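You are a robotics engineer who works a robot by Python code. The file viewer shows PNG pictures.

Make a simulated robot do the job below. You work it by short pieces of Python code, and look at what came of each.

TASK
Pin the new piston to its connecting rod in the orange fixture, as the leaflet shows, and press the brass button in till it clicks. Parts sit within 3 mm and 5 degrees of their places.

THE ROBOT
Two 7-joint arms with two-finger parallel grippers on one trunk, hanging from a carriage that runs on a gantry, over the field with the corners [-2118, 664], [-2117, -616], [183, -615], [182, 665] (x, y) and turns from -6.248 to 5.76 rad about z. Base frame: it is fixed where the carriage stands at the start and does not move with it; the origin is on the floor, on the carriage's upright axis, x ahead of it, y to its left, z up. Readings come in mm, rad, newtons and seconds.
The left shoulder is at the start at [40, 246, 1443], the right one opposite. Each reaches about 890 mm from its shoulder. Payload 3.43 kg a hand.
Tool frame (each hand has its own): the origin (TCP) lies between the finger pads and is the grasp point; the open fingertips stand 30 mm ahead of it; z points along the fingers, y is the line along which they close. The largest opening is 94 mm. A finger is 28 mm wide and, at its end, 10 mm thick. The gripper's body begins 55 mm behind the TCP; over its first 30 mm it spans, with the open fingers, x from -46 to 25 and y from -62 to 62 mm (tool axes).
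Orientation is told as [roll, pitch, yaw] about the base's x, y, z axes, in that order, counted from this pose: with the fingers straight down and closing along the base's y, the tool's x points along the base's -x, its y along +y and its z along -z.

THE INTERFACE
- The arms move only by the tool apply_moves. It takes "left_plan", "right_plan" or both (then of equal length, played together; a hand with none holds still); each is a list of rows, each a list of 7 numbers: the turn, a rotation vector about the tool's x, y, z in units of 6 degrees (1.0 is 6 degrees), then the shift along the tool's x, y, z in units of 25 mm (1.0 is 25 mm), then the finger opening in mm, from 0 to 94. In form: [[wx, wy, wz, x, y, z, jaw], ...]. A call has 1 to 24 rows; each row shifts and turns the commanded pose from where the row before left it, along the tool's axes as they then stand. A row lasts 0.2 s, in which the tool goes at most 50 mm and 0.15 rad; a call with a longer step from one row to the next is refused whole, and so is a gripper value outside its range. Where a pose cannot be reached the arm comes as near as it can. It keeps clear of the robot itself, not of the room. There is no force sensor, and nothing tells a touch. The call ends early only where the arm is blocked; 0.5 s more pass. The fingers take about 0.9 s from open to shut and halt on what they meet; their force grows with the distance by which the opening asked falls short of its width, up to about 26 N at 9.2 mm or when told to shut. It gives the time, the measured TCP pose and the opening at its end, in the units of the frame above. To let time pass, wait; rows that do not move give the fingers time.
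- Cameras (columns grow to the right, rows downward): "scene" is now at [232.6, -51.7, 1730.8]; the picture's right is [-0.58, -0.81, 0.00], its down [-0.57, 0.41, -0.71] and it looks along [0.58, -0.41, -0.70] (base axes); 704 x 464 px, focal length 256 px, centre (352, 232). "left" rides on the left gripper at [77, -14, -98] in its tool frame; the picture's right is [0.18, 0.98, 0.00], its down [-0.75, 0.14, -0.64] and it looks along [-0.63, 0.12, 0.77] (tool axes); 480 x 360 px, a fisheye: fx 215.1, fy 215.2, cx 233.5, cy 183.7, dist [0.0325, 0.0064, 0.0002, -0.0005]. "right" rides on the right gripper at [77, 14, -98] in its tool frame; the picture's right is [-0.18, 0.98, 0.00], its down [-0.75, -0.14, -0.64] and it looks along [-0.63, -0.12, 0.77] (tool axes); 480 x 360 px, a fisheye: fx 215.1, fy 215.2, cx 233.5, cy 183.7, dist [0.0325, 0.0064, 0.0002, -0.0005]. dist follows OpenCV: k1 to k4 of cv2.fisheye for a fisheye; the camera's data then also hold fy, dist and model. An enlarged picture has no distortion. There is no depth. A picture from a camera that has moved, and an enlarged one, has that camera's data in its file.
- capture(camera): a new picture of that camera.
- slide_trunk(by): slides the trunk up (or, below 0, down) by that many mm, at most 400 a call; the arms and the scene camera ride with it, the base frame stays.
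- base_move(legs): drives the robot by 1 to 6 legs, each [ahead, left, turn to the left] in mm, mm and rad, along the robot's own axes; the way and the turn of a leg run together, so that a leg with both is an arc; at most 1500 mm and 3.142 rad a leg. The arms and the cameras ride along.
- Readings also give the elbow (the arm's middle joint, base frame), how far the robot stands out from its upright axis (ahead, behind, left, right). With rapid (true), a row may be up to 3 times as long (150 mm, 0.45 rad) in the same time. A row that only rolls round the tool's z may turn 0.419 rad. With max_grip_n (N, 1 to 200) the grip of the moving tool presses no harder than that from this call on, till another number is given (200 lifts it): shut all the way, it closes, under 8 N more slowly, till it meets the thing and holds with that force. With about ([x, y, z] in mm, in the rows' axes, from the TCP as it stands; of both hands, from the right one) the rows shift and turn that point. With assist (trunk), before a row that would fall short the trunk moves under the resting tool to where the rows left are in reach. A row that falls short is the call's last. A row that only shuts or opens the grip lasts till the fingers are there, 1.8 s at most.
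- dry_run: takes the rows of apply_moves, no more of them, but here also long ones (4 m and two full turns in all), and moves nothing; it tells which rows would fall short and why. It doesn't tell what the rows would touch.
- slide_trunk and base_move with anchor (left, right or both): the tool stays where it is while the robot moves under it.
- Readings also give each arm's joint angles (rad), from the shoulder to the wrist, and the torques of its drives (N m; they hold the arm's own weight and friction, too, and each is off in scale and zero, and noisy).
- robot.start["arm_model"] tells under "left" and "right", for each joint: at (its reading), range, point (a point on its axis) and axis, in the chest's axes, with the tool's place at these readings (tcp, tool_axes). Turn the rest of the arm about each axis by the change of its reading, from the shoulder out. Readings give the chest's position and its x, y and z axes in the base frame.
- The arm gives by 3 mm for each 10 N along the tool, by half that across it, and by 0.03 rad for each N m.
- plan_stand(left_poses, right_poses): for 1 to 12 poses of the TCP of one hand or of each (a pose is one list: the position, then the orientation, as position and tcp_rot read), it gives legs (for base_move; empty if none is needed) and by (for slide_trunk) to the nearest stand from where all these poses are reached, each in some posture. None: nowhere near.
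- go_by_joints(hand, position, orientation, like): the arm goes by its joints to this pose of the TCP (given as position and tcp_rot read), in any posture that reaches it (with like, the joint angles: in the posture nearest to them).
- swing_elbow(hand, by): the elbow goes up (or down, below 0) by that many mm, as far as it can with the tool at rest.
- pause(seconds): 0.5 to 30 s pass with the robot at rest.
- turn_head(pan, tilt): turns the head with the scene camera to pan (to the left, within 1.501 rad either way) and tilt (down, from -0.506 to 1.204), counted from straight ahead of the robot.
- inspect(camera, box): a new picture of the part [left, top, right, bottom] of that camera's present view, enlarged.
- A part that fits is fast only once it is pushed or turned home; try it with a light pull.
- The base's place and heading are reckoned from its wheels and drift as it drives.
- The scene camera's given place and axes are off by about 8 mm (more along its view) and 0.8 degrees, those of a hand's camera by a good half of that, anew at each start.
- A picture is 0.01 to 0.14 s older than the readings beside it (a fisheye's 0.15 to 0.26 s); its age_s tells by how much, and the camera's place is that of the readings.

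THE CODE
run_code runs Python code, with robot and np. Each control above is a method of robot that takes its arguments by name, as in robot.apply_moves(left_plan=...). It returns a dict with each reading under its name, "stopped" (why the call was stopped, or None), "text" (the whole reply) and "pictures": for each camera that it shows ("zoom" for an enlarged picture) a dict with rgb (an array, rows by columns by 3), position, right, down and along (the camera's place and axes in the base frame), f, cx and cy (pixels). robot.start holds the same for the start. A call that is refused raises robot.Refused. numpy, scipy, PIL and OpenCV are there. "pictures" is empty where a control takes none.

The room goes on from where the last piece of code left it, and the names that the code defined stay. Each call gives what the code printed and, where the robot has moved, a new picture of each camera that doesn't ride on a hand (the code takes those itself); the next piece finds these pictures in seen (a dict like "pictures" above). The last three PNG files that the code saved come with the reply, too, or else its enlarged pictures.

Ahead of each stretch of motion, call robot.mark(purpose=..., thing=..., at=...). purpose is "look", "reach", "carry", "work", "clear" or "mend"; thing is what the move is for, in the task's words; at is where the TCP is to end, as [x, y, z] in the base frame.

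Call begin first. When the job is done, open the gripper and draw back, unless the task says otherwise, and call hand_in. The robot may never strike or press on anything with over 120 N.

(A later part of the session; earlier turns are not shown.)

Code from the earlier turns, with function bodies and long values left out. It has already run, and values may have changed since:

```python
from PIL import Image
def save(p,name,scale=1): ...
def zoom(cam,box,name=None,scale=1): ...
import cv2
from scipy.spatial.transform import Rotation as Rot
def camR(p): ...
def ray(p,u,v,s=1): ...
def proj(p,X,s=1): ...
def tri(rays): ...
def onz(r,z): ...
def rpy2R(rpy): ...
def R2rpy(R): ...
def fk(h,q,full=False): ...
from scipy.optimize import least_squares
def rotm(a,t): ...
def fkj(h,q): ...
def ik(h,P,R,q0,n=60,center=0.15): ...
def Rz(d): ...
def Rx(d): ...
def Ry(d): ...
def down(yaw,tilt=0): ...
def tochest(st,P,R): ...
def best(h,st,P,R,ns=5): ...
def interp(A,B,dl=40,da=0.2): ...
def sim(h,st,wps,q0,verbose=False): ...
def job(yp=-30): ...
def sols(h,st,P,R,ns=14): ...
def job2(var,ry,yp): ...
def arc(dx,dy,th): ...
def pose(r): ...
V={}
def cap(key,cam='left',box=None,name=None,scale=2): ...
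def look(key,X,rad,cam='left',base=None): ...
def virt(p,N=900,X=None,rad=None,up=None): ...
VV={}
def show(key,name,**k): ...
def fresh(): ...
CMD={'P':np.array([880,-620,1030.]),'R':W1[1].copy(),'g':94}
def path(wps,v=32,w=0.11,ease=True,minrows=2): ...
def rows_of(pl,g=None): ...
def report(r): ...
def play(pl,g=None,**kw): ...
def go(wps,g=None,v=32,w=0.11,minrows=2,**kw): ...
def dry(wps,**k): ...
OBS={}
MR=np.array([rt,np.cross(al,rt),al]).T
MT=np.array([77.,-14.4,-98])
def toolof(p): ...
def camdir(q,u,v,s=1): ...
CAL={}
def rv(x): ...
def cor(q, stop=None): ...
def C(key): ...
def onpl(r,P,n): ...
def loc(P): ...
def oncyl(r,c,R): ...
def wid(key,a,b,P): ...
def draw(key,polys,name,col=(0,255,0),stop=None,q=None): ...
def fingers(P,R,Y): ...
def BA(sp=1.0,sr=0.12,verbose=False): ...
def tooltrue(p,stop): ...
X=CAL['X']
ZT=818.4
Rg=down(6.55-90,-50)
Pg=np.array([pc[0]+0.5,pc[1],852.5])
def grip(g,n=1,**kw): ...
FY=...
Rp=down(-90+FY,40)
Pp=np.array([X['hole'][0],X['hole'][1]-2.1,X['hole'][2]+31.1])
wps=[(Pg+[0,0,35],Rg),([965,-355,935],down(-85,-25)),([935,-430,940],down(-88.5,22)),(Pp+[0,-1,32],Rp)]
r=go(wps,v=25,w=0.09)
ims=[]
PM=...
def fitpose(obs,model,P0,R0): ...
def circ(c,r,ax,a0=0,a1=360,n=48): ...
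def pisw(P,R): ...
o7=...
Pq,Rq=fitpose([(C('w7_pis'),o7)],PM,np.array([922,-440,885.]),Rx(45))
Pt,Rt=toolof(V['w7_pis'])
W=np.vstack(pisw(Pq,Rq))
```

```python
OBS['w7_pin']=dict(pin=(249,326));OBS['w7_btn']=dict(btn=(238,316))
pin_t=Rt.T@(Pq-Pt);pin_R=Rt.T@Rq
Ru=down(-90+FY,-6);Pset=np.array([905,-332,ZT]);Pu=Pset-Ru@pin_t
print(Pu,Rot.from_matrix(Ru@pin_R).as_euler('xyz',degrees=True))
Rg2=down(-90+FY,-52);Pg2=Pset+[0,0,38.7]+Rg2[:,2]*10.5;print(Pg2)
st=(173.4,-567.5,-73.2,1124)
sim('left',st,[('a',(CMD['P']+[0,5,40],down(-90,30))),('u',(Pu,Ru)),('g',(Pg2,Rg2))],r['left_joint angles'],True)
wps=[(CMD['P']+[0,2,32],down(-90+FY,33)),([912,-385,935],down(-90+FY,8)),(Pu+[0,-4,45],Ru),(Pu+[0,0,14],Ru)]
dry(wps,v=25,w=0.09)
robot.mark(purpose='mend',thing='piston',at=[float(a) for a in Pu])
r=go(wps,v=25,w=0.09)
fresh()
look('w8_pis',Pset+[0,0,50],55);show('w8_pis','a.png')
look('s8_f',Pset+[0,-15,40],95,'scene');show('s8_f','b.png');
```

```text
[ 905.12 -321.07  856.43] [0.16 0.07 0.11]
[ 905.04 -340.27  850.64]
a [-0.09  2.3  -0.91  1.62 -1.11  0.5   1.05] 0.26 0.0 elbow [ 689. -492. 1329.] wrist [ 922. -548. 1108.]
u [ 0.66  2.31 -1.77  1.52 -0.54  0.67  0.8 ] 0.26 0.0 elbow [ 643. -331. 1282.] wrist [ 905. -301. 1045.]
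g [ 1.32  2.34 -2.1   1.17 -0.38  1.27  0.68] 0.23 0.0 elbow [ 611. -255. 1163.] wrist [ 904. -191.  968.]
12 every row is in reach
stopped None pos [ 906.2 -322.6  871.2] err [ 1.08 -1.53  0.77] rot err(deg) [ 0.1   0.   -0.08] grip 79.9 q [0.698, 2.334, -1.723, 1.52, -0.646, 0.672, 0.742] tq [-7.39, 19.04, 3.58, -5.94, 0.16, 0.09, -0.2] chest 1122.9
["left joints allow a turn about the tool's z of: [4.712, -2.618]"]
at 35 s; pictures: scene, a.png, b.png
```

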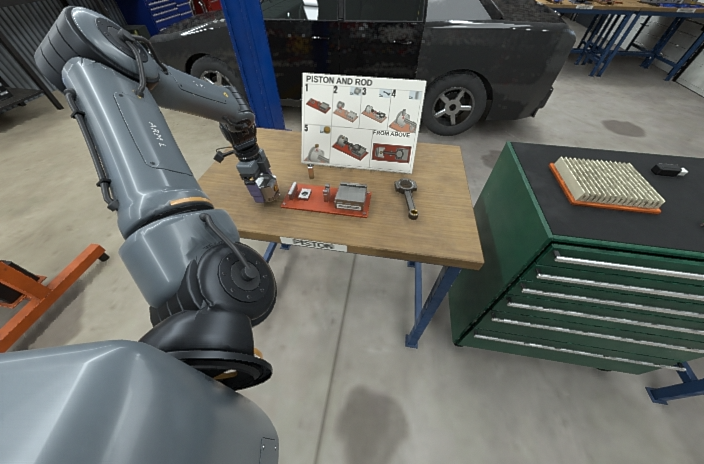

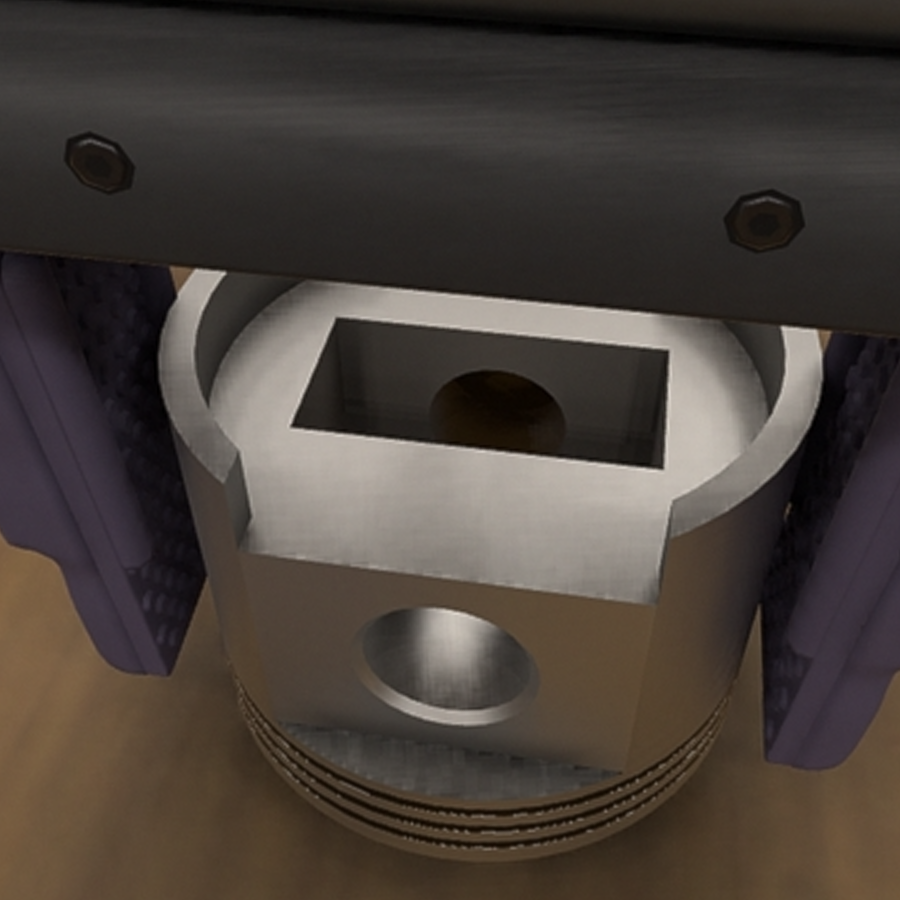

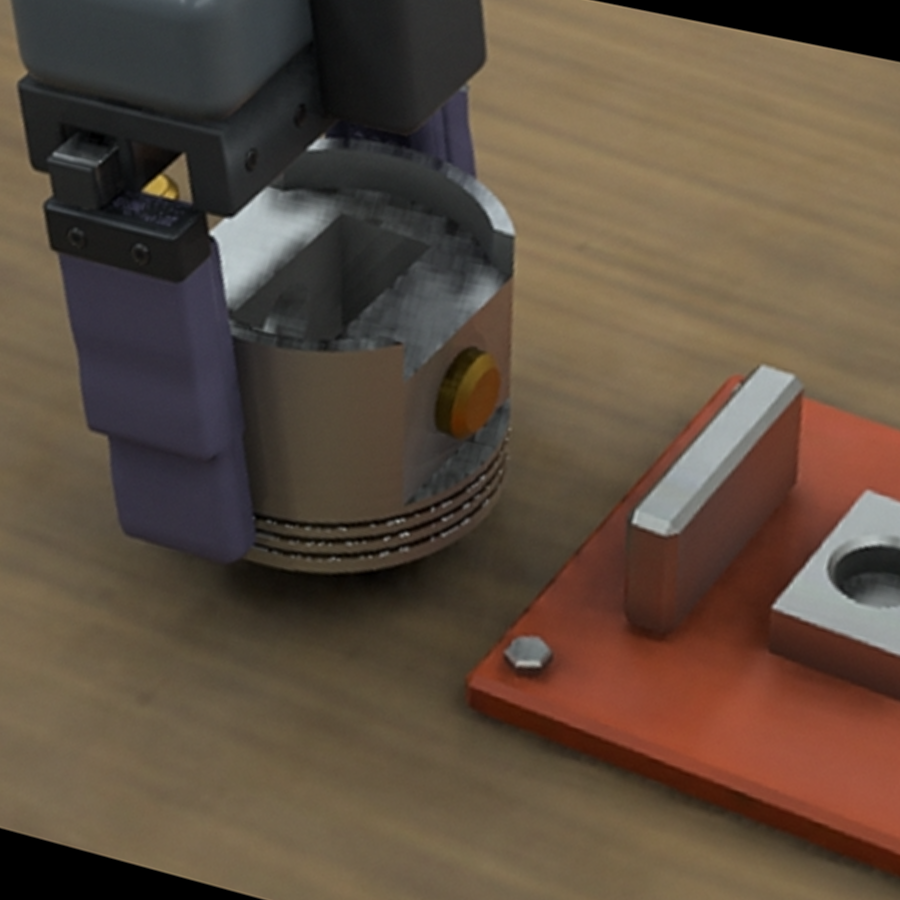

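```python
o8=dict(pkFR=(336,317),pkNR=(669,350),pkNL=(664,469),pkFL=(291,427),flFL=(240,551),flNL=(657,603),loFL=(275,722),loNL=(624,773),bore=(446,667))
Pq,Rq=fitpose([(C('w8_pis'),o8)],PM,Pset,np.eye(3))
print(Pq,Rot.from_matrix(Rq).as_euler('xyz',degrees=True))
Pt,Rt=toolof(V['w8_pis']);pin_t=Rt.T@(Pq-Pt);pin_R=Rt.T@Rq;print(Pt,pin_t)
tilt=np.degrees(np.arccos(Rq[2,2]));print('tilt',tilt)
if tilt<3:
    h=(CMD['P']+CMD['R']@pin_t)[2]-ZT;print('height',h)
    r=go([(CMD['P']-[0,0,h+0.8],CMD['R'])],v=6)
    r=grip(94)
    fresh();look('w9_pis',Pset+[0,0,36],55);show('w9_pis','a.png')
```

```text
fit resid [0.06 0.1  0.1  0.06 0.09 0.14 0.17 0.11 0.24]
[ 904.08 -333.49  832.72] [ 0.79  0.59 -0.25]
[ 904.62 -323.19  870.78] [-6.35 -0.54 38.92]
tilt 0.9833786808650724
height 13.991492880232954
stopped None pos [ 905.3 -320.9  857.8] err [0.18 0.17 2.16] rot err(deg) [ 0.04 -0.23 -0.05] grip 80.2 q [0.723, 2.314, -1.752, 1.513, -0.628, 0.653, 0.742] tq [-6.77, 17.83, 3.1, -5.41, 0.18, -0.1, -0.24] chest 1123.1
["left joints allow a turn about the tool's z of: [4.712, -2.618]"]
stopped None pos [ 905.8 -321.6  857.8] err [ 0.68 -0.53  2.16] rot err(deg) [ 0.04 -0.23 -0.05] grip 94.0 q [0.724, 2.313, -1.756, 1.513, -0.627, 0.651, 0.742] tq [-8.54, 16.9, 3.56, -5.72, -0.13, 0.15, -0.31] chest 1122.9
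["left joints allow a turn about the tool's z of: [4.712, -2.618]"]
at 37 s; pictures: scene, a.png
```

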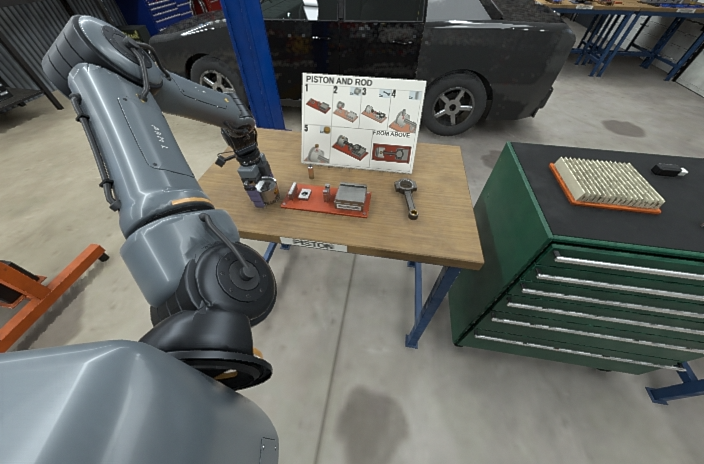

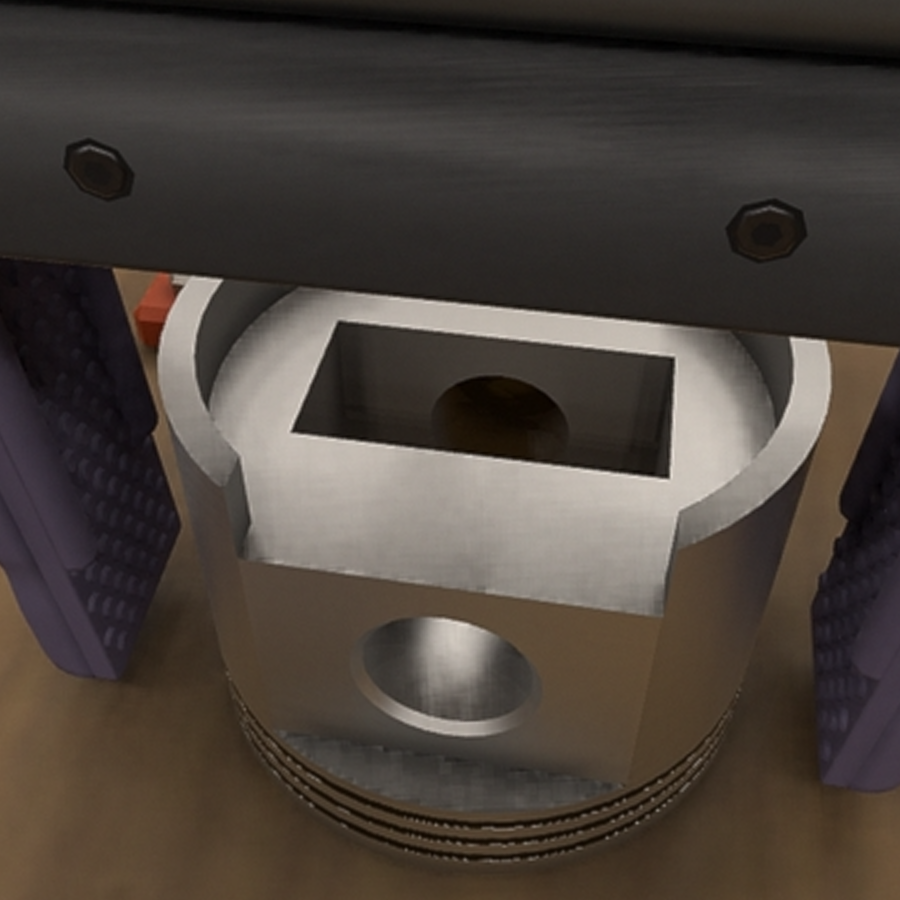

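```python
o9=dict(pkFR=(338,321),pkNR=(675,358),pkNL=(670,478),pkFL=(293,432),flFL=(241,558),flNL=(663,616),loFL=(277,730),loNL=(628,786),bore=(448,676))
Pq,Rq=fitpose([(C('w9_pis'),o9)],PM,Pset,np.eye(3))
print(Pq,Rot.from_matrix(Rq).as_euler('xyz',degrees=True))
Pt,Rt=toolof(V['w9_pis']);pin_t=Rt.T@(Pq-Pt);pin_R=Rt.T@Rq;print(Pt,pin_t,'by cmd',CMD['P']+CMD['R']@pin_t,Rot.from_matrix(CMD['R']@pin_R).as_euler('xyz',degrees=True))
# ridge ends in the tool frame, from the hand camera
def intool(q,u,v,s=1):
    d=MR@rv(np.radians(CAL['m'][0,:3]))@camdir(q,u,v,s);return MT+MR@CAL['m'][0,3:],d
for k,uv,sg in (('fingA',(640,385),-1),('fingA',(660,665),-1),('fingB',(335,345),1),('fingB',(215,590),1)):
    print(onpl(intool(V[k],*uv,2),[0,sg*45.5,0],np.array([0,1.,0])))
```

```text
fit resid [0.23 0.16 0.07 0.06 0.02 0.11 0.09 0.2  0.33]
[ 903.58 -332.46  819.13] [ 0.08  0.25 -0.4 ]
[ 904.4  -321.7   856.54] [-6.74 -0.97 38.34] by cmd [ 904.21 -331.78  818.22] [ 0.15  0.45 -0.24]
[ 14.18 -45.5    0.57]
[ -8.19 -45.5    1.89]
[11.42 45.5   3.68]
[-10.87  45.5    3.64]
at 37 s; pictures: none, as the robot has not moved
```

```python
Pset=np.array([904.2,-331.9,ZT]);yawp=-0.3
Rg2=down(-90+yawp,-52);Pg2=Pset+[0,0,39.5]+Rg2[:,2]*11.5;print(Pg2)
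robot.mark(purpose='mend',thing='piston',at=[float(a) for a in Pg2])
wps=[([904.4,-329,860],down(-90+yawp,-28)),(Pg2,Rg2)]
r=go(wps,v=20,w=0.1)
r=grip(0)
fresh();look('w10_pis',Pset+[0,0,30],58);show('w10_pis','a.png')
look('s10_f',Pset+[0,25,35],110,'scene');show('s10_f','b.png');
```

```text
[ 904.15 -340.96  850.82]
stopped None pos [ 904.5 -341.5  850.5] err [ 0.35 -0.54 -0.32] rot err(deg) [-0.14  0.18 -0.17] grip 94.0 q [1.316, 2.328, -2.082, 1.162, -0.433, 1.285, 0.642] tq [-12.42, 6.79, 5.08, -3.66, 0.65, 0.57, -0.23] chest 1122.9
["left joints allow a turn about the tool's z of: [4.712, -3.142]"]
stopped None pos [ 904.1 -341.1  850.6] err [-0.05 -0.14 -0.22] rot err(deg) [-0.2   0.25 -0.2 ] grip 80.0 q [1.316, 2.33, -2.084, 1.164, -0.433, 1.285, 0.642] tq [-13.07, 6.96, 4.78, -3.59, 0.38, 0.74, -0.16] chest 1123.3
["left joints allow a turn about the tool's z of: [4.712, -3.142]"]
at 41 s; pictures: scene, a.png, b.png
```

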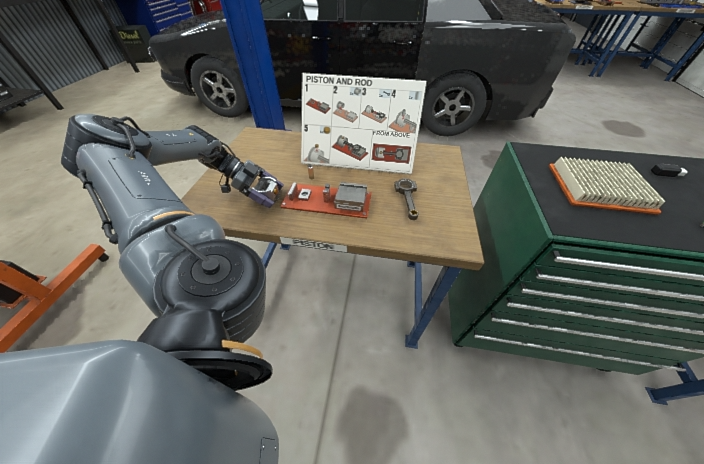

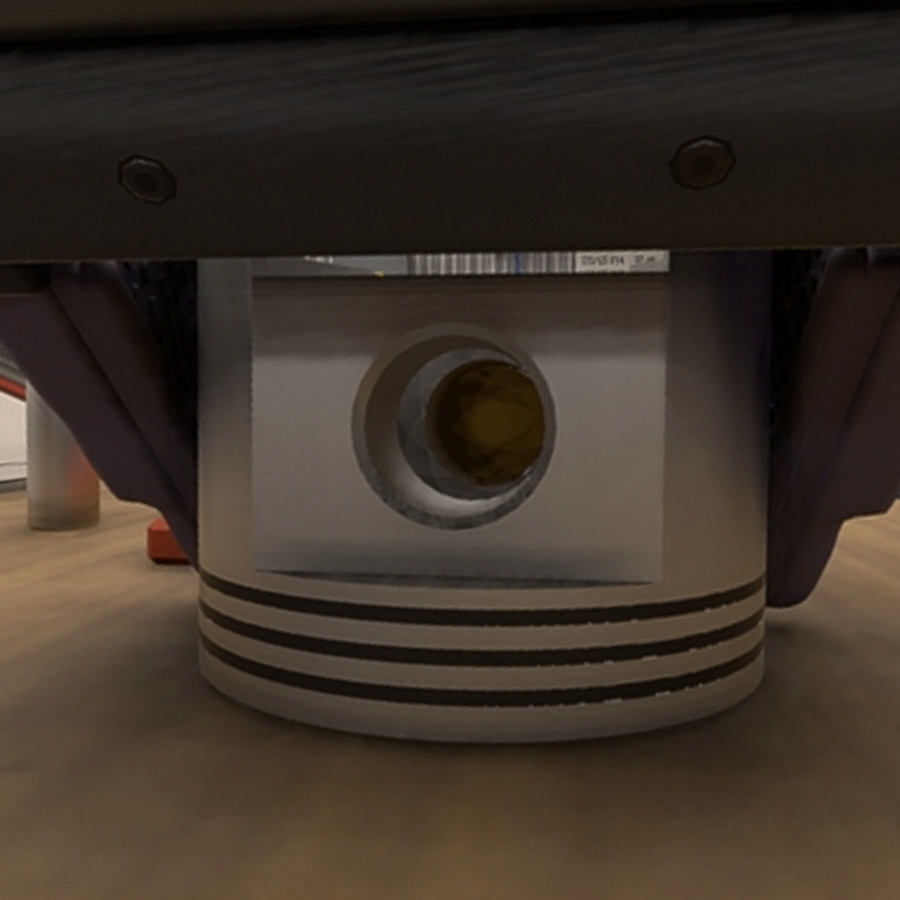

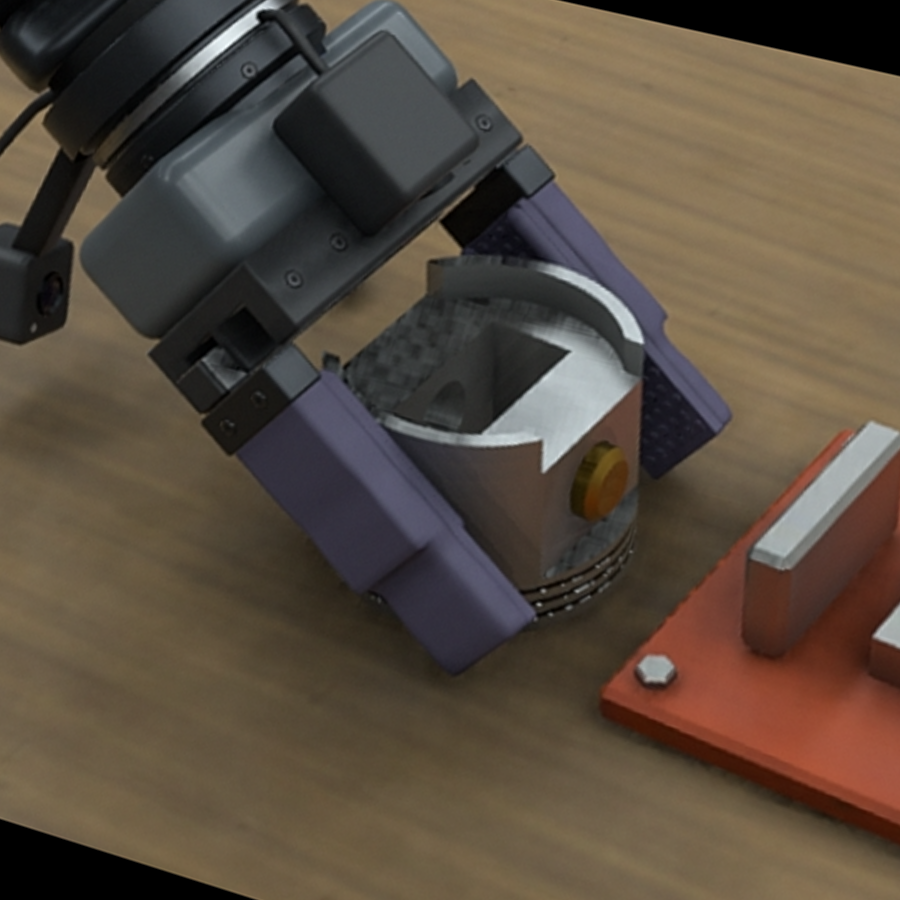

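```python
o10=dict(flFL=(250,277),flNL=(668,275),loFL=(255,569),loNL=(660,583),bore=(453,427))
pin_t=Rg2.T@(Pset-Pg2);pin_R=Rg2.T@Rz(yawp)
RF=Rz(FY)@Rx(90);PF=X['hole']+Rz(FY)@np.array([0,31.8,31.1])
Rp=RF@pin_R.T;Pp=PF-Rp@pin_t;print(Pp,R2rpy(Rp))
wps=[(Pg2+[0,0,35],Rg2),([910,-370,925],down(-90,-22)),([920,-430,930],down(-90+FY,22)),(Pp+[0,-1,38],Rp)]
robot.mark(purpose='carry',thing='piston',at=[float(a) for a in Pp])
r=go(wps,v=25,w=0.09)
fresh()
look('w11_pis',PF+[0,-10,25],70);show('w11_pis','a.png')
look('s11_f',Pp+[0,-15,10],95,'scene');show('s11_f','b.png');
```

```text
[ 922.4  -455.07  862.37] [ 0.    0.66 -1.57]
stopped None pos [ 921.6 -456.3  900.3] err [-0.8  -0.23 -0.07] rot err(deg) [-0.07 -0.05 -0.11] grip 80.0 q [-0.29, 2.21, -0.784, 1.585, -1.164, 0.419, 1.126] tq [6.33, 23.2, -0.5, -5.4, -1.85, -0.43, -0.24] chest 1123.2
["left joints allow a turn about the tool's z of: [4.538, -1.92]"]
at 46 s; pictures: scene, a.png, b.png
```

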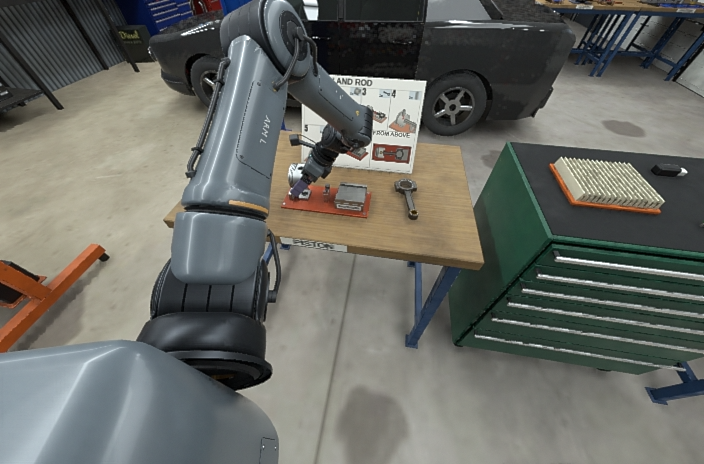

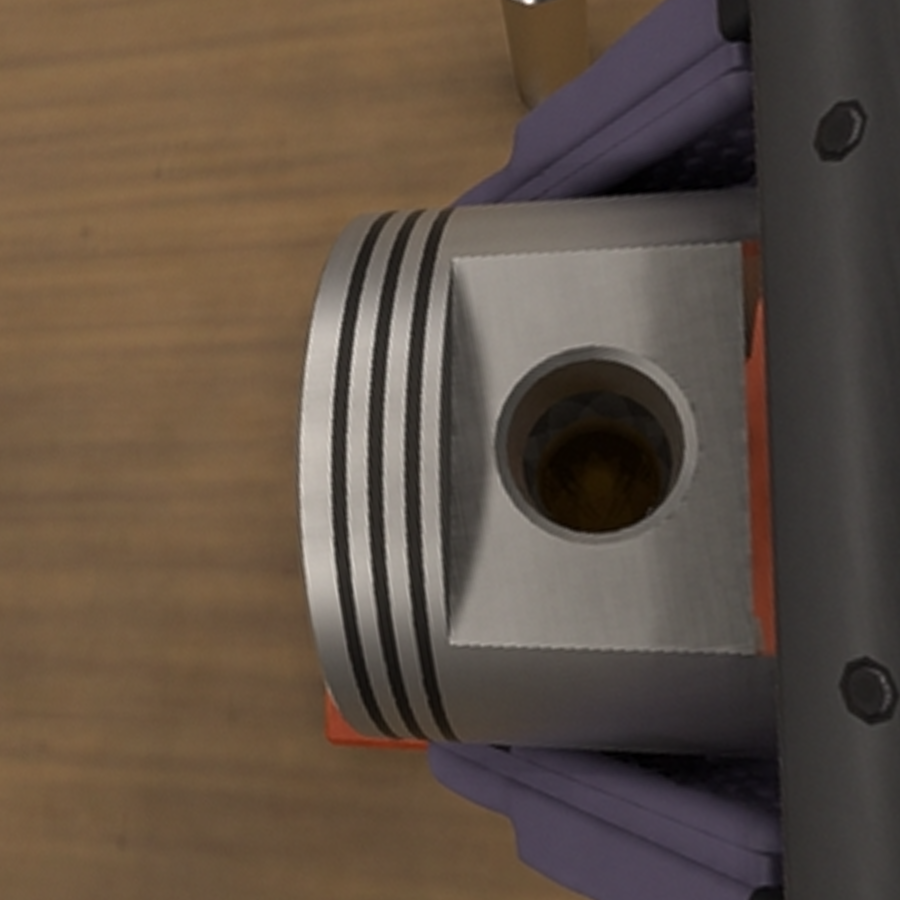

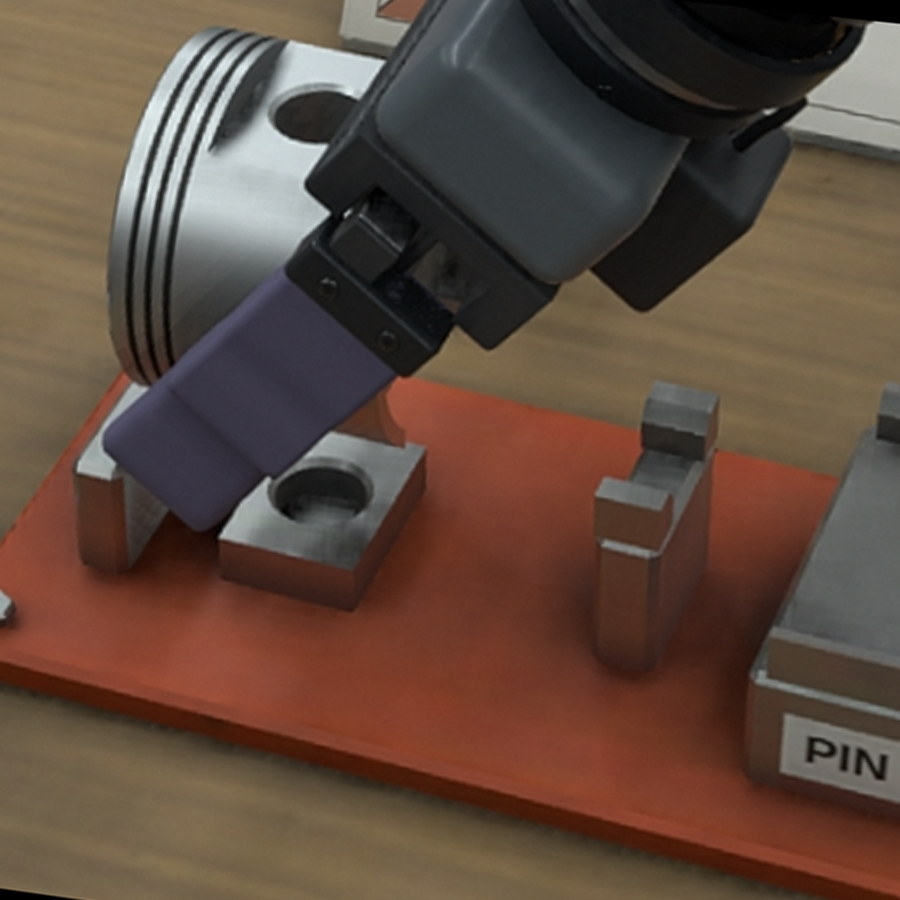

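```python
look('w11_pin',X['pin'],25);look('w11_btn',X['btn'],25)
ims=[]
for k in ('w11_pin','w11_btn'):
    q=virt(V[k],N=500);VV[k]=q;ims.append(q['rgb'])
Image.fromarray(np.hstack(ims)).save('a.png')
look('w11_p2',PF+[0,-25,69],35);show('w11_p2','b.png')
look('w11_c',[868,-392,826],20);q=virt(V['w11_c'],N=500);VV['w11_c']=q
q2=virt(V['w7_pis'],N=500,X=[868,-392,826],rad=20);VV['w7_c']=q2
Image.fromarray(np.hstack([q['rgb'],q2['rgb']])).save('c.png')
```

```text
at 46 s; pictures: a.png, b.png, c.png
```

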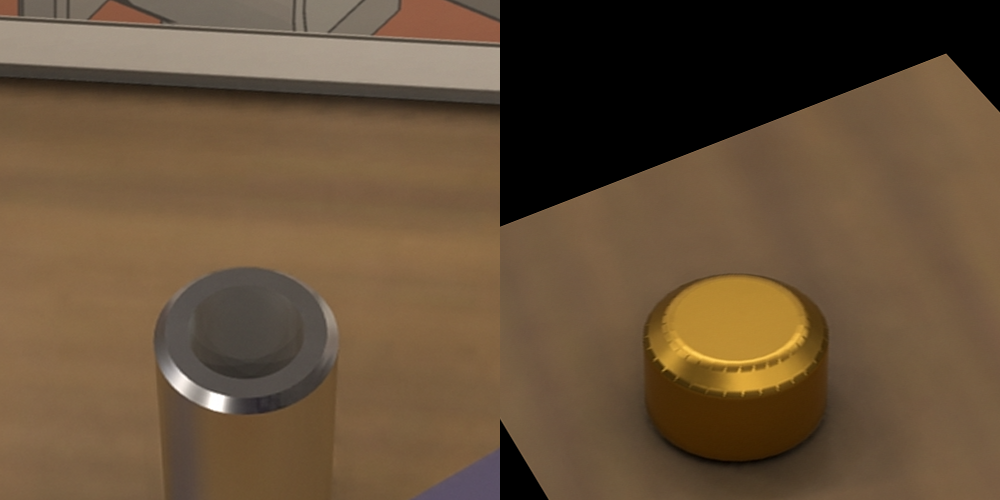

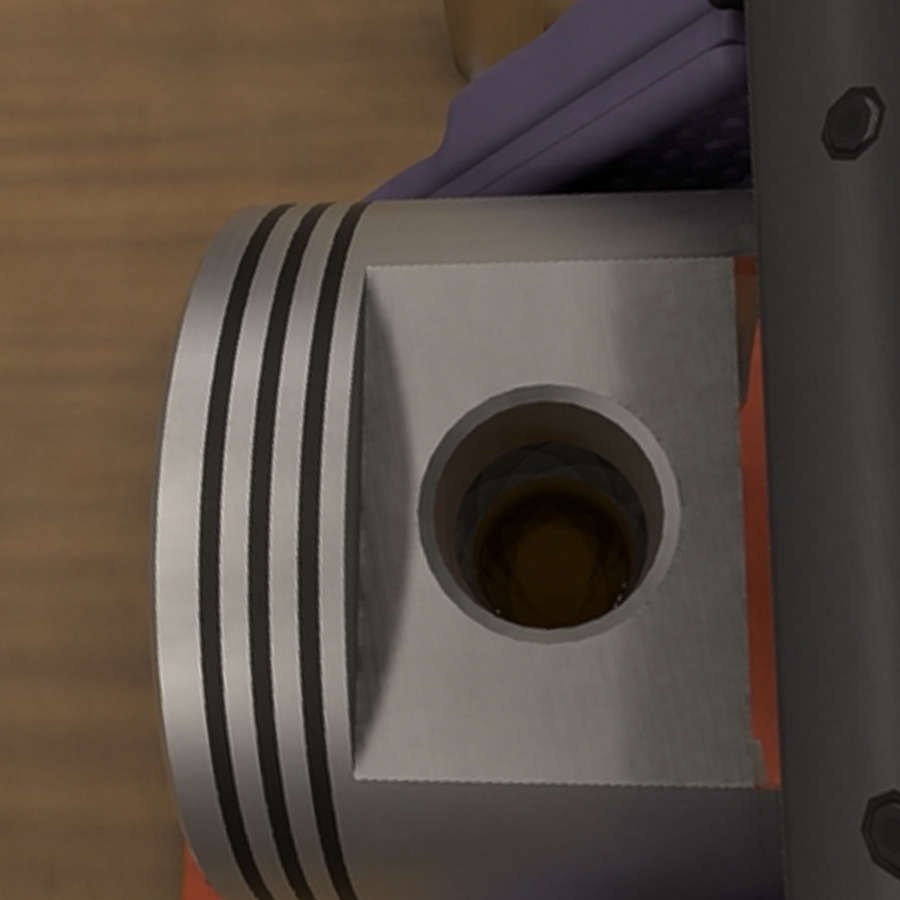

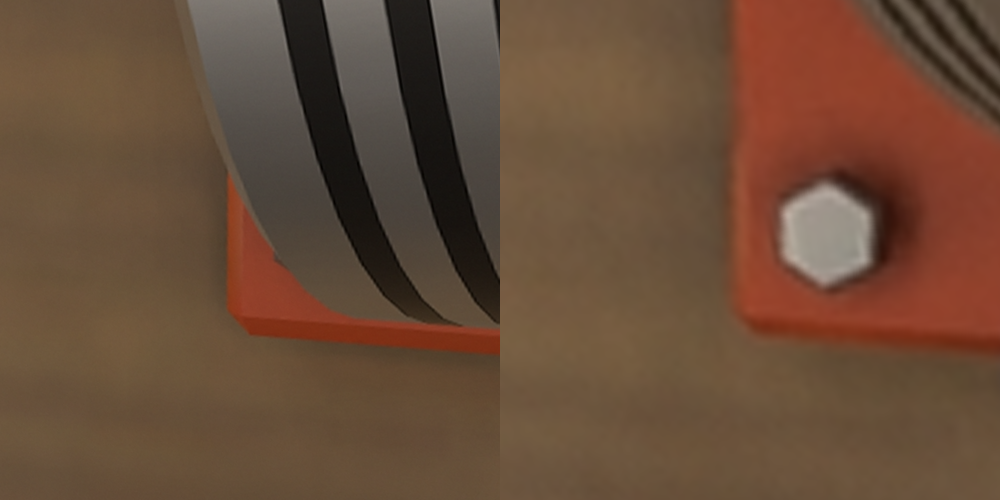

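```python
OBS['w11_pin']=dict(pin=(247,332));OBS['w11_btn']=dict(btn=(236,319));OBS['w11_c']=dict(plNL=(243,315));OBS['w7_c']=dict(plNL=(245,315))
OBS['w2_seat']['plNL']=(138,782);OBS['w1_seat']['plNL']=(404,832)
OBS['s11_f']=dict(seatNL=(219,537),seatNR=(356,570),seatFR=(427,448),hole=(320,490),stopNL=(78,468),stopNR=(112,474),fNoL=(595,497),fNoR=(659,505),fFoL=(655,383),fFoR=(719,390))
BA();X=CAL['X']
o11=dict(flFL=(733,258),flNL=(753,785),loFL=(366,267),loNL=(355,777),bore=(550,514))
PM2=dict(PM);PM2['bore2']=(0,11.15,31.8)
Pq,Rq=fitpose([(C('w11_p2'),o11),(C('s11_f'),dict(bore=(320,115),loNL=(211,152)))],PM,PF+[0,0,38],RF)
print(Pq,Rot.from_matrix(Rq@RF.T).as_rotvec(degrees=True))
print('button bottom',Pq+Rq@[0,-37,31.8],'hole',X['hole'],'cmd pred',CMD['P']+CMD['R']@(pin_t+pin_R@[0,-37,31.8]))
print('true tool',tooltrue(V['w11_p2'],'w11')[0],CMD['P'])
draw('w11_p2',pisw(Pq,Rq),'b.png');draw('s11_f',pisw(Pq,Rq)+[[X[k]] for k in X],'c.png');
```

```text
cost 63.7 n 446 mount [[ 0.28  0.25 -0.53  3.22  3.09 -8.7 ]
 [-0.61  0.48  0.2   5.83  0.84  5.88]] sd [0.12 0.13 0.11 0.42 0.39 0.76] fing [13.73 47.98] rms 0.168
stops {'s11': array([-0.02, -0.01,  0.21,  0.18,  0.08, -0.1 ]), 's2': array([ 0.02,  0.03, -0.12, -0.09,  0.12, -0.16]), 's4': array([-0.01, -0.01, -0.04, -0.  , -0.19,  0.29]), 'w1': array([ 0.08,  0.09,  0.03,  0.45, -0.  , -1.91]), 'w11': array([-0.01,  0.03, -0.07,  0.18,  0.1 ,  0.47]), 'w2': array([-0.03, -0.04, -0.07, -0.43,  0.66, -0.63]), 'w3': array([ 0.02, -0.04,  0.01, -0.69,  1.24,  0.68]), 'w4': array([-0.02, -0.06,  0.17,  1.12, -1.15,  0.04]), 'w7': array([-0.01,  0.02, -0.06, -0.06, -0.6 ,  1.09])}
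worst [('s11_f', 'stopNL', array([-0.05,  1.13])), ('s11_f', 'fNoR', array([-0.42, -0.89])), ('w1_seat', 'plNL', array([-0.66,  0.3 ])), ('s11_f', 'fFoL', array([0.1 , 0.65]))]
fit resid [0.33 0.44 0.24 0.17 0.31 0.43 1.18]
[ 920.88 -423.39  911.7 ] [4.15 0.9  0.19]
button bottom [ 920.54 -452.43  872.5 ] hole [ 922.19 -454.56  840.96] cmd pred [ 922.4  -455.45  872.44]
true tool [ 921.44 -456.58  900.62] [ 922.4  -456.07  900.37]
at 46 s; pictures: b.png, c.png
```

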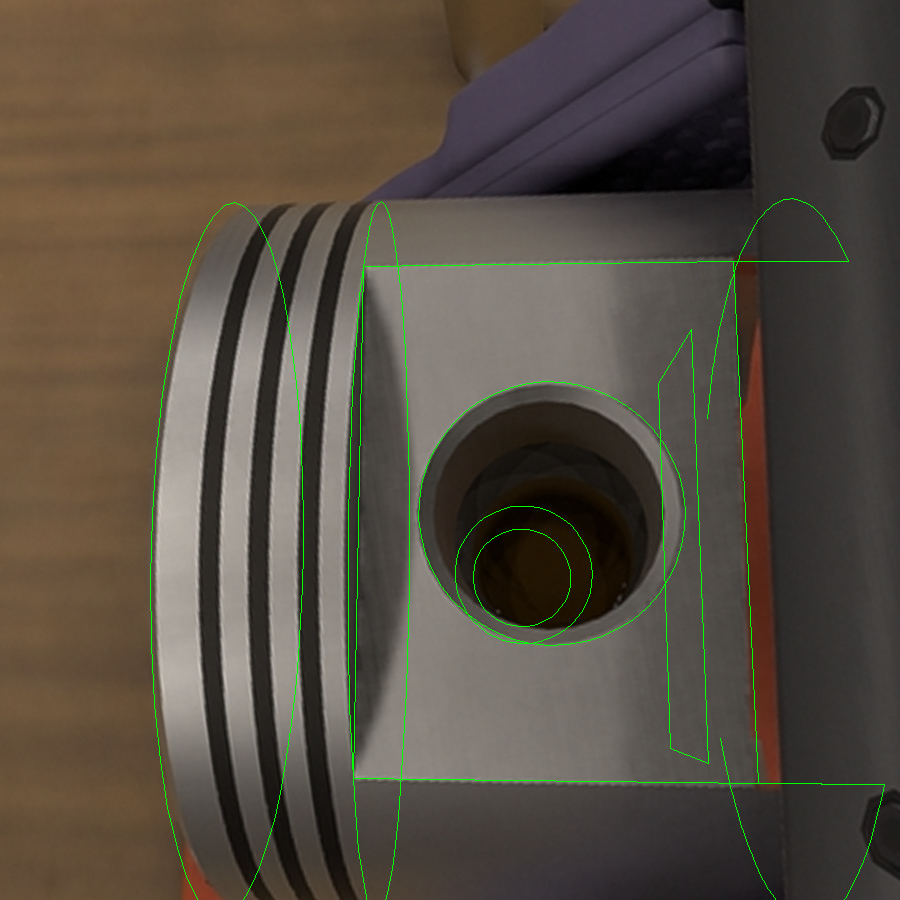

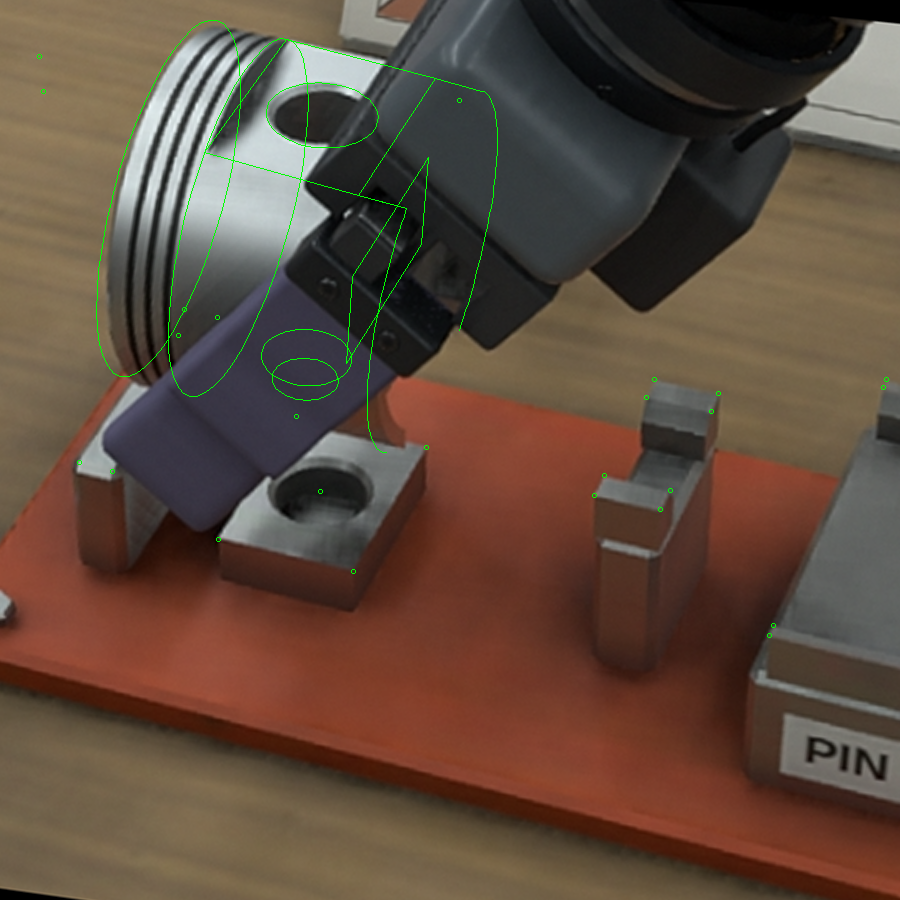

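```python
for n in('stopNL','fNoR','fFoL','stopNR'): OBS['s11_f'].pop(n)
OBS['w1_seat'].pop('plNL')
BA();X=CAL['X']
def edgecirc(rgb,c,r,w=6,sign=0,a0=0,a1=360,it=3):
    g=cv2.GaussianBlur(rgb.astype(np.float32),(0,0),1.5);c=np.array(c,float)
    for k in range(it):
        pts=[]
        for t in np.radians(np.arange(a0,a1,3)):
            d=np.array([np.cos(t),np.sin(t)]);s=np.arange(r-w,r+w,0.25);xy=(c+np.outer(s,d)).astype(np.float32)
            v=cv2.remap(g,xy[None,:,0],xy[None,:,1],cv2.INTER_LINEAR)[0];gr=np.gradient(v,axis=0)
            sc=np.linalg.norm(gr,axis=1) if sign==0 else sign*gr.sum(1)
            pts.append(xy[sc.argmax()])
        pts=np.array(pts);so=least_squares(lambda x:np.linalg.norm(pts-x[:2],axis=1)-x[2],np.r_[c,r],loss='cauchy',f_scale=0.7);c,r=so.x[:2],so.x[2]
    return c,r,np.median(np.abs(so.fun))
im=VV['w11_p2']['rgb'];g=np.clip((im/255.)**0.5*255,0,255).astype(np.uint8)
Image.fromarray(g[370:660,405:695]).resize((870,870),Image.LANCZOS).save('a.png')
print(edgecirc(g,(550,514),131),edgecirc(g,(549,515),114),edgecirc(g,(552,538),96,a0=170,a1=370),edgecirc(g,(554,557),80,a0=170,a1=370))
```

```text
cost 44.0 n 436 mount [[ 0.25  0.25 -0.52  3.23  3.01 -8.69]
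 [-0.57  0.52  0.07  5.68  1.12  5.78]] sd [0.12 0.13 0.11 0.41 0.39 0.75] fing [13.72 47.98] rms 0.124
stops {'s11': array([-0.02,  0.01,  0.05,  0.08,  0.06, -0.03]), 's2': array([ 0.01,  0.01, -0.03,  0.01,  0.19, -0.21]), 's4': array([-0.01, -0.01, -0.02, -0.01, -0.23,  0.27]), 'w1': array([ 0.06,  0.13,  0.03,  0.27, -0.09, -1.77]), 'w11': array([-0.03,  0.  , -0.03,  0.19, -0.08,  0.32]), 'w2': array([-0.  , -0.03, -0.09, -0.38,  0.75, -0.54]), 'w3': array([ 0.04, -0.03,  0.  , -0.69,  1.22,  0.72]), 'w4': array([-0.01, -0.06,  0.17,  1.17, -1.24,  0.08]), 'w7': array([-0.02, -0.  , -0.04, -0.01, -0.65,  1.  ])}
worst [('s11_f', 'fFoR', array([-0.22, -0.65])), ('s2_seat', 'seatNR', array([-0.2 , -0.48])), ('s11_f', 'seatNR', array([ 0.46, -0.17])), ('s2_seat', 'seatFL', array([0.45, 0.12]))]
(array([548.75, 513.77]), np.float64(130.3041823174028), np.float64(0.4869183220296236)) (array([548.08, 514.84]), np.float64(114.11827264281914), np.float64(0.502038676077909)) (array([550.56, 538.28]), np.float64(96.58367133707316), np.float64(0.26790578313156743)) (array([551.76, 555.38]), np.float64(78.54901581362388), np.float64(0.742681987314711))
at 46 s; pictures: a.png
```

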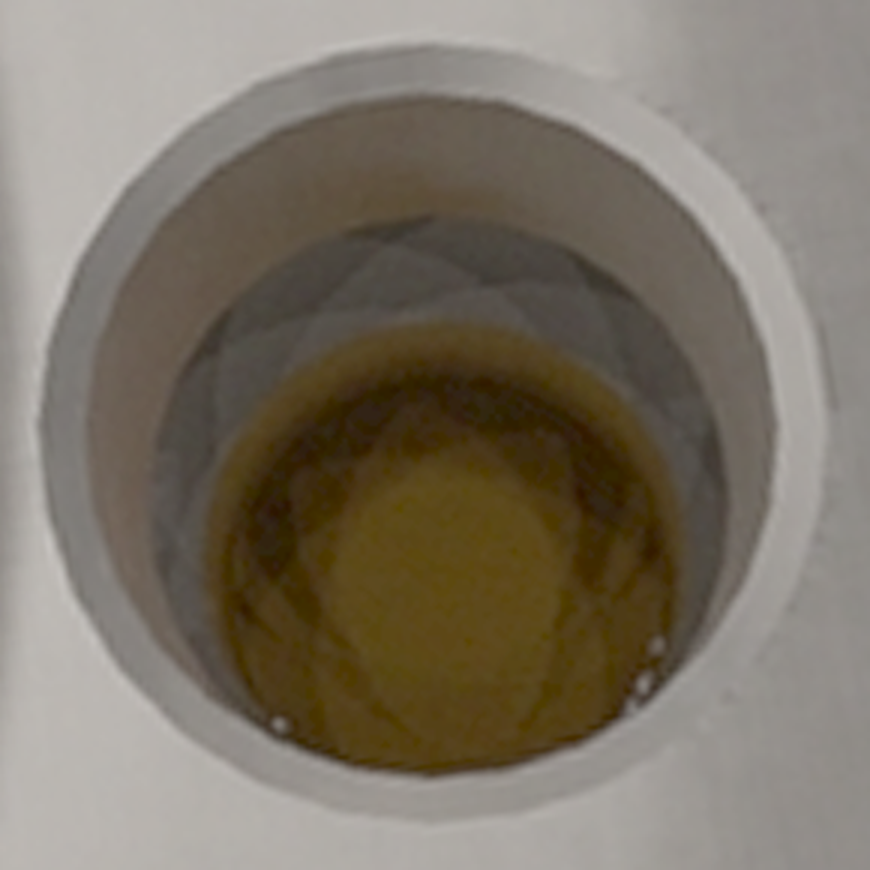

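```python
PM2['bore2']=(0,11.15,31.8);PM2['bore3']=(0,-11.15,31.8)
o11=dict(flFL=(733,258),flNL=(753,785),loFL=(366,267),loNL=(355,777),bore=(548.5,513.8),bore2=(550.6,538.3),bore3=(551.8,556))
Pq,Rq=fitpose([(C('w11_p2'),o11),(C('s11_f'),dict(bore=(320,115),skNR=(405,446)))],PM2,PF+[0,0,38],RF)
print(Pq,Rot.from_matrix(Rq@RF.T).as_rotvec(degrees=True))
bb=Pq+Rq@[0,-37,31.8]
print('button bottom',bb,'hole',X['hole'],'cmd pred',CMD['P']+CMD['R']@(pin_t+pin_R@[0,-37,31.8]))
print('true tool',tooltrue(V['w11_p2'],'w11')[0],CMD['P'])
c=C('w11_p2');d=np.linalg.norm(Pq+Rq@PM['bore']-c['position']);print('bore dia',2*114.1*(d+1.2)/c['f'],2*130.3*d/c['f'])
draw('w11_p2',pisw(Pq,Rq),'b.png');draw('s11_f',pisw(Pq,Rq)+[[X[k]] for k in X],'c.png');
```

```text
fit resid [0.14 0.2  0.4  0.29 0.11 0.18 0.1  0.45 0.43]
[ 921.36 -425.    909.35] [ 0.17 -0.04 -0.15]
button bottom [ 921.47 -456.69  872.25] hole [ 922.26 -454.67  840.76] cmd pred [ 922.4  -455.45  872.44]
true tool [ 921.36 -456.44  900.76] [ 922.4  -456.07  900.37]
bore dia 19.602775726097935 22.106468011354597
at 46 s; pictures: b.png, c.png
```

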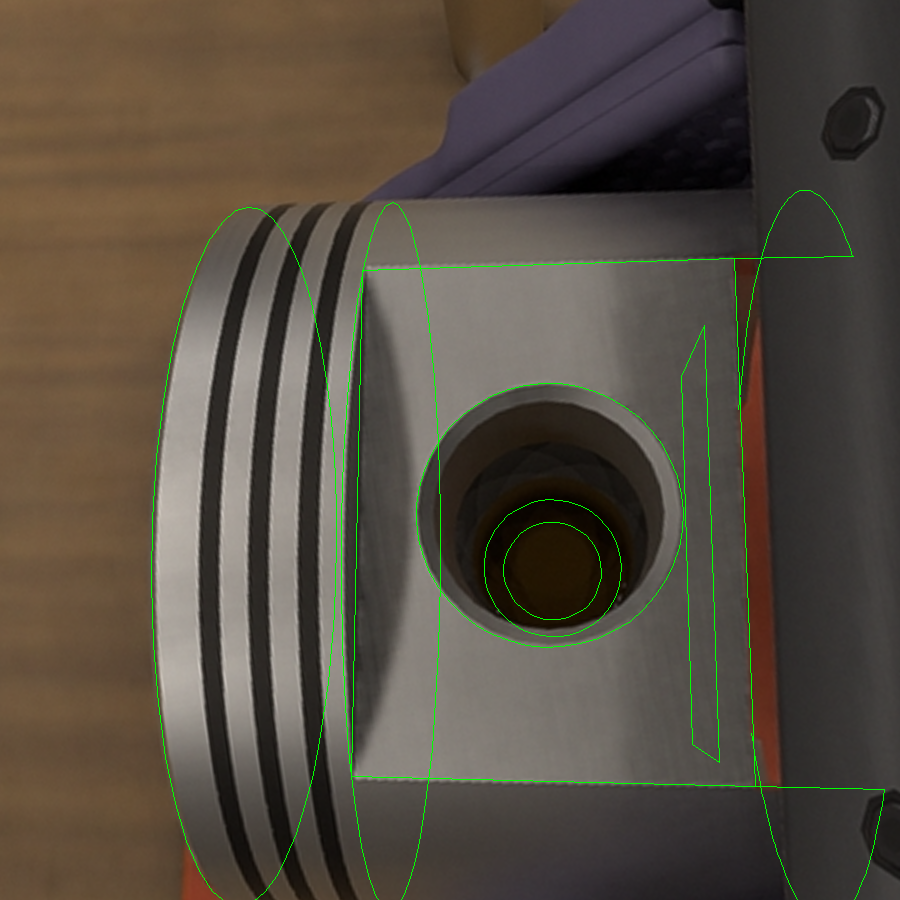

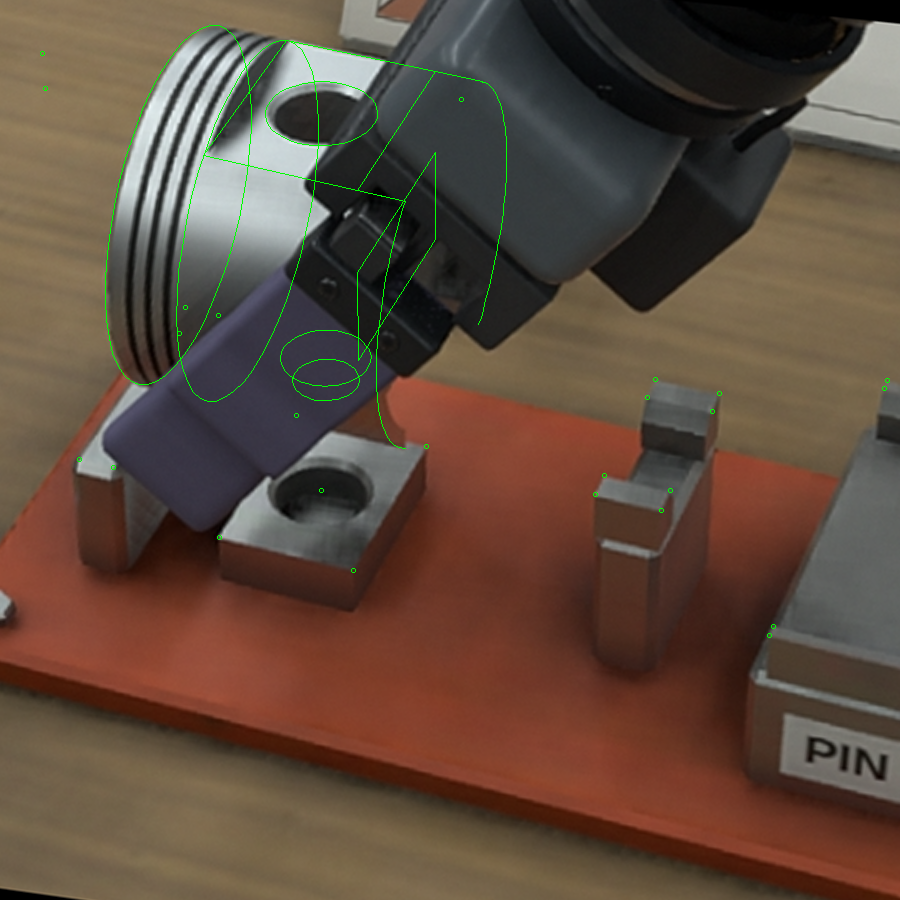

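```python
Pt,Rt=tooltrue(V['w11_p2'],'w11');pin_t=Rt.T@(Pq-Pt);pin_R=Rt.T@Rq
d=X['hole']-bb;d[2]=0
P1=CMD['P']+d
r=go([(P1+[0,0,-8],CMD['R']),(P1+[0,0,-28],CMD['R'])],v=8)
fresh()
def two(keys,name,N=500):
    ims=[]
    for k in keys:
        q=virt(V[k],N=N);VV[k]=q;ims.append(q['rgb'])
    Image.fromarray(np.hstack(ims)).save(name)
look('w12_pin',X['pin'],25);look('w12_btn',X['btn'],25);look('w12_c',[868,-392,826],20)
two(['w12_pin','w12_btn','w12_c'],'a.png')
look('s12_f',X['hole']+[0,-10,30],80,'scene');show('s12_f','b.png');
```

```text
stopped None pos [ 923.5 -455.1  872.6] err [ 0.31 -1.06  0.23] rot err(deg) [-0.18 -0.05 -0.17] grip 80.0 q [-0.328, 2.15, -0.756, 1.56, -1.15, 0.38, 1.147] tq [5.82, 22.14, -0.89, -5.54, -1.89, -0.4, -0.28] chest 1123.2
["left joints allow a turn about the tool's z of: [4.712, -1.92]"]
at 47 s; pictures: scene, a.png, b.png
```

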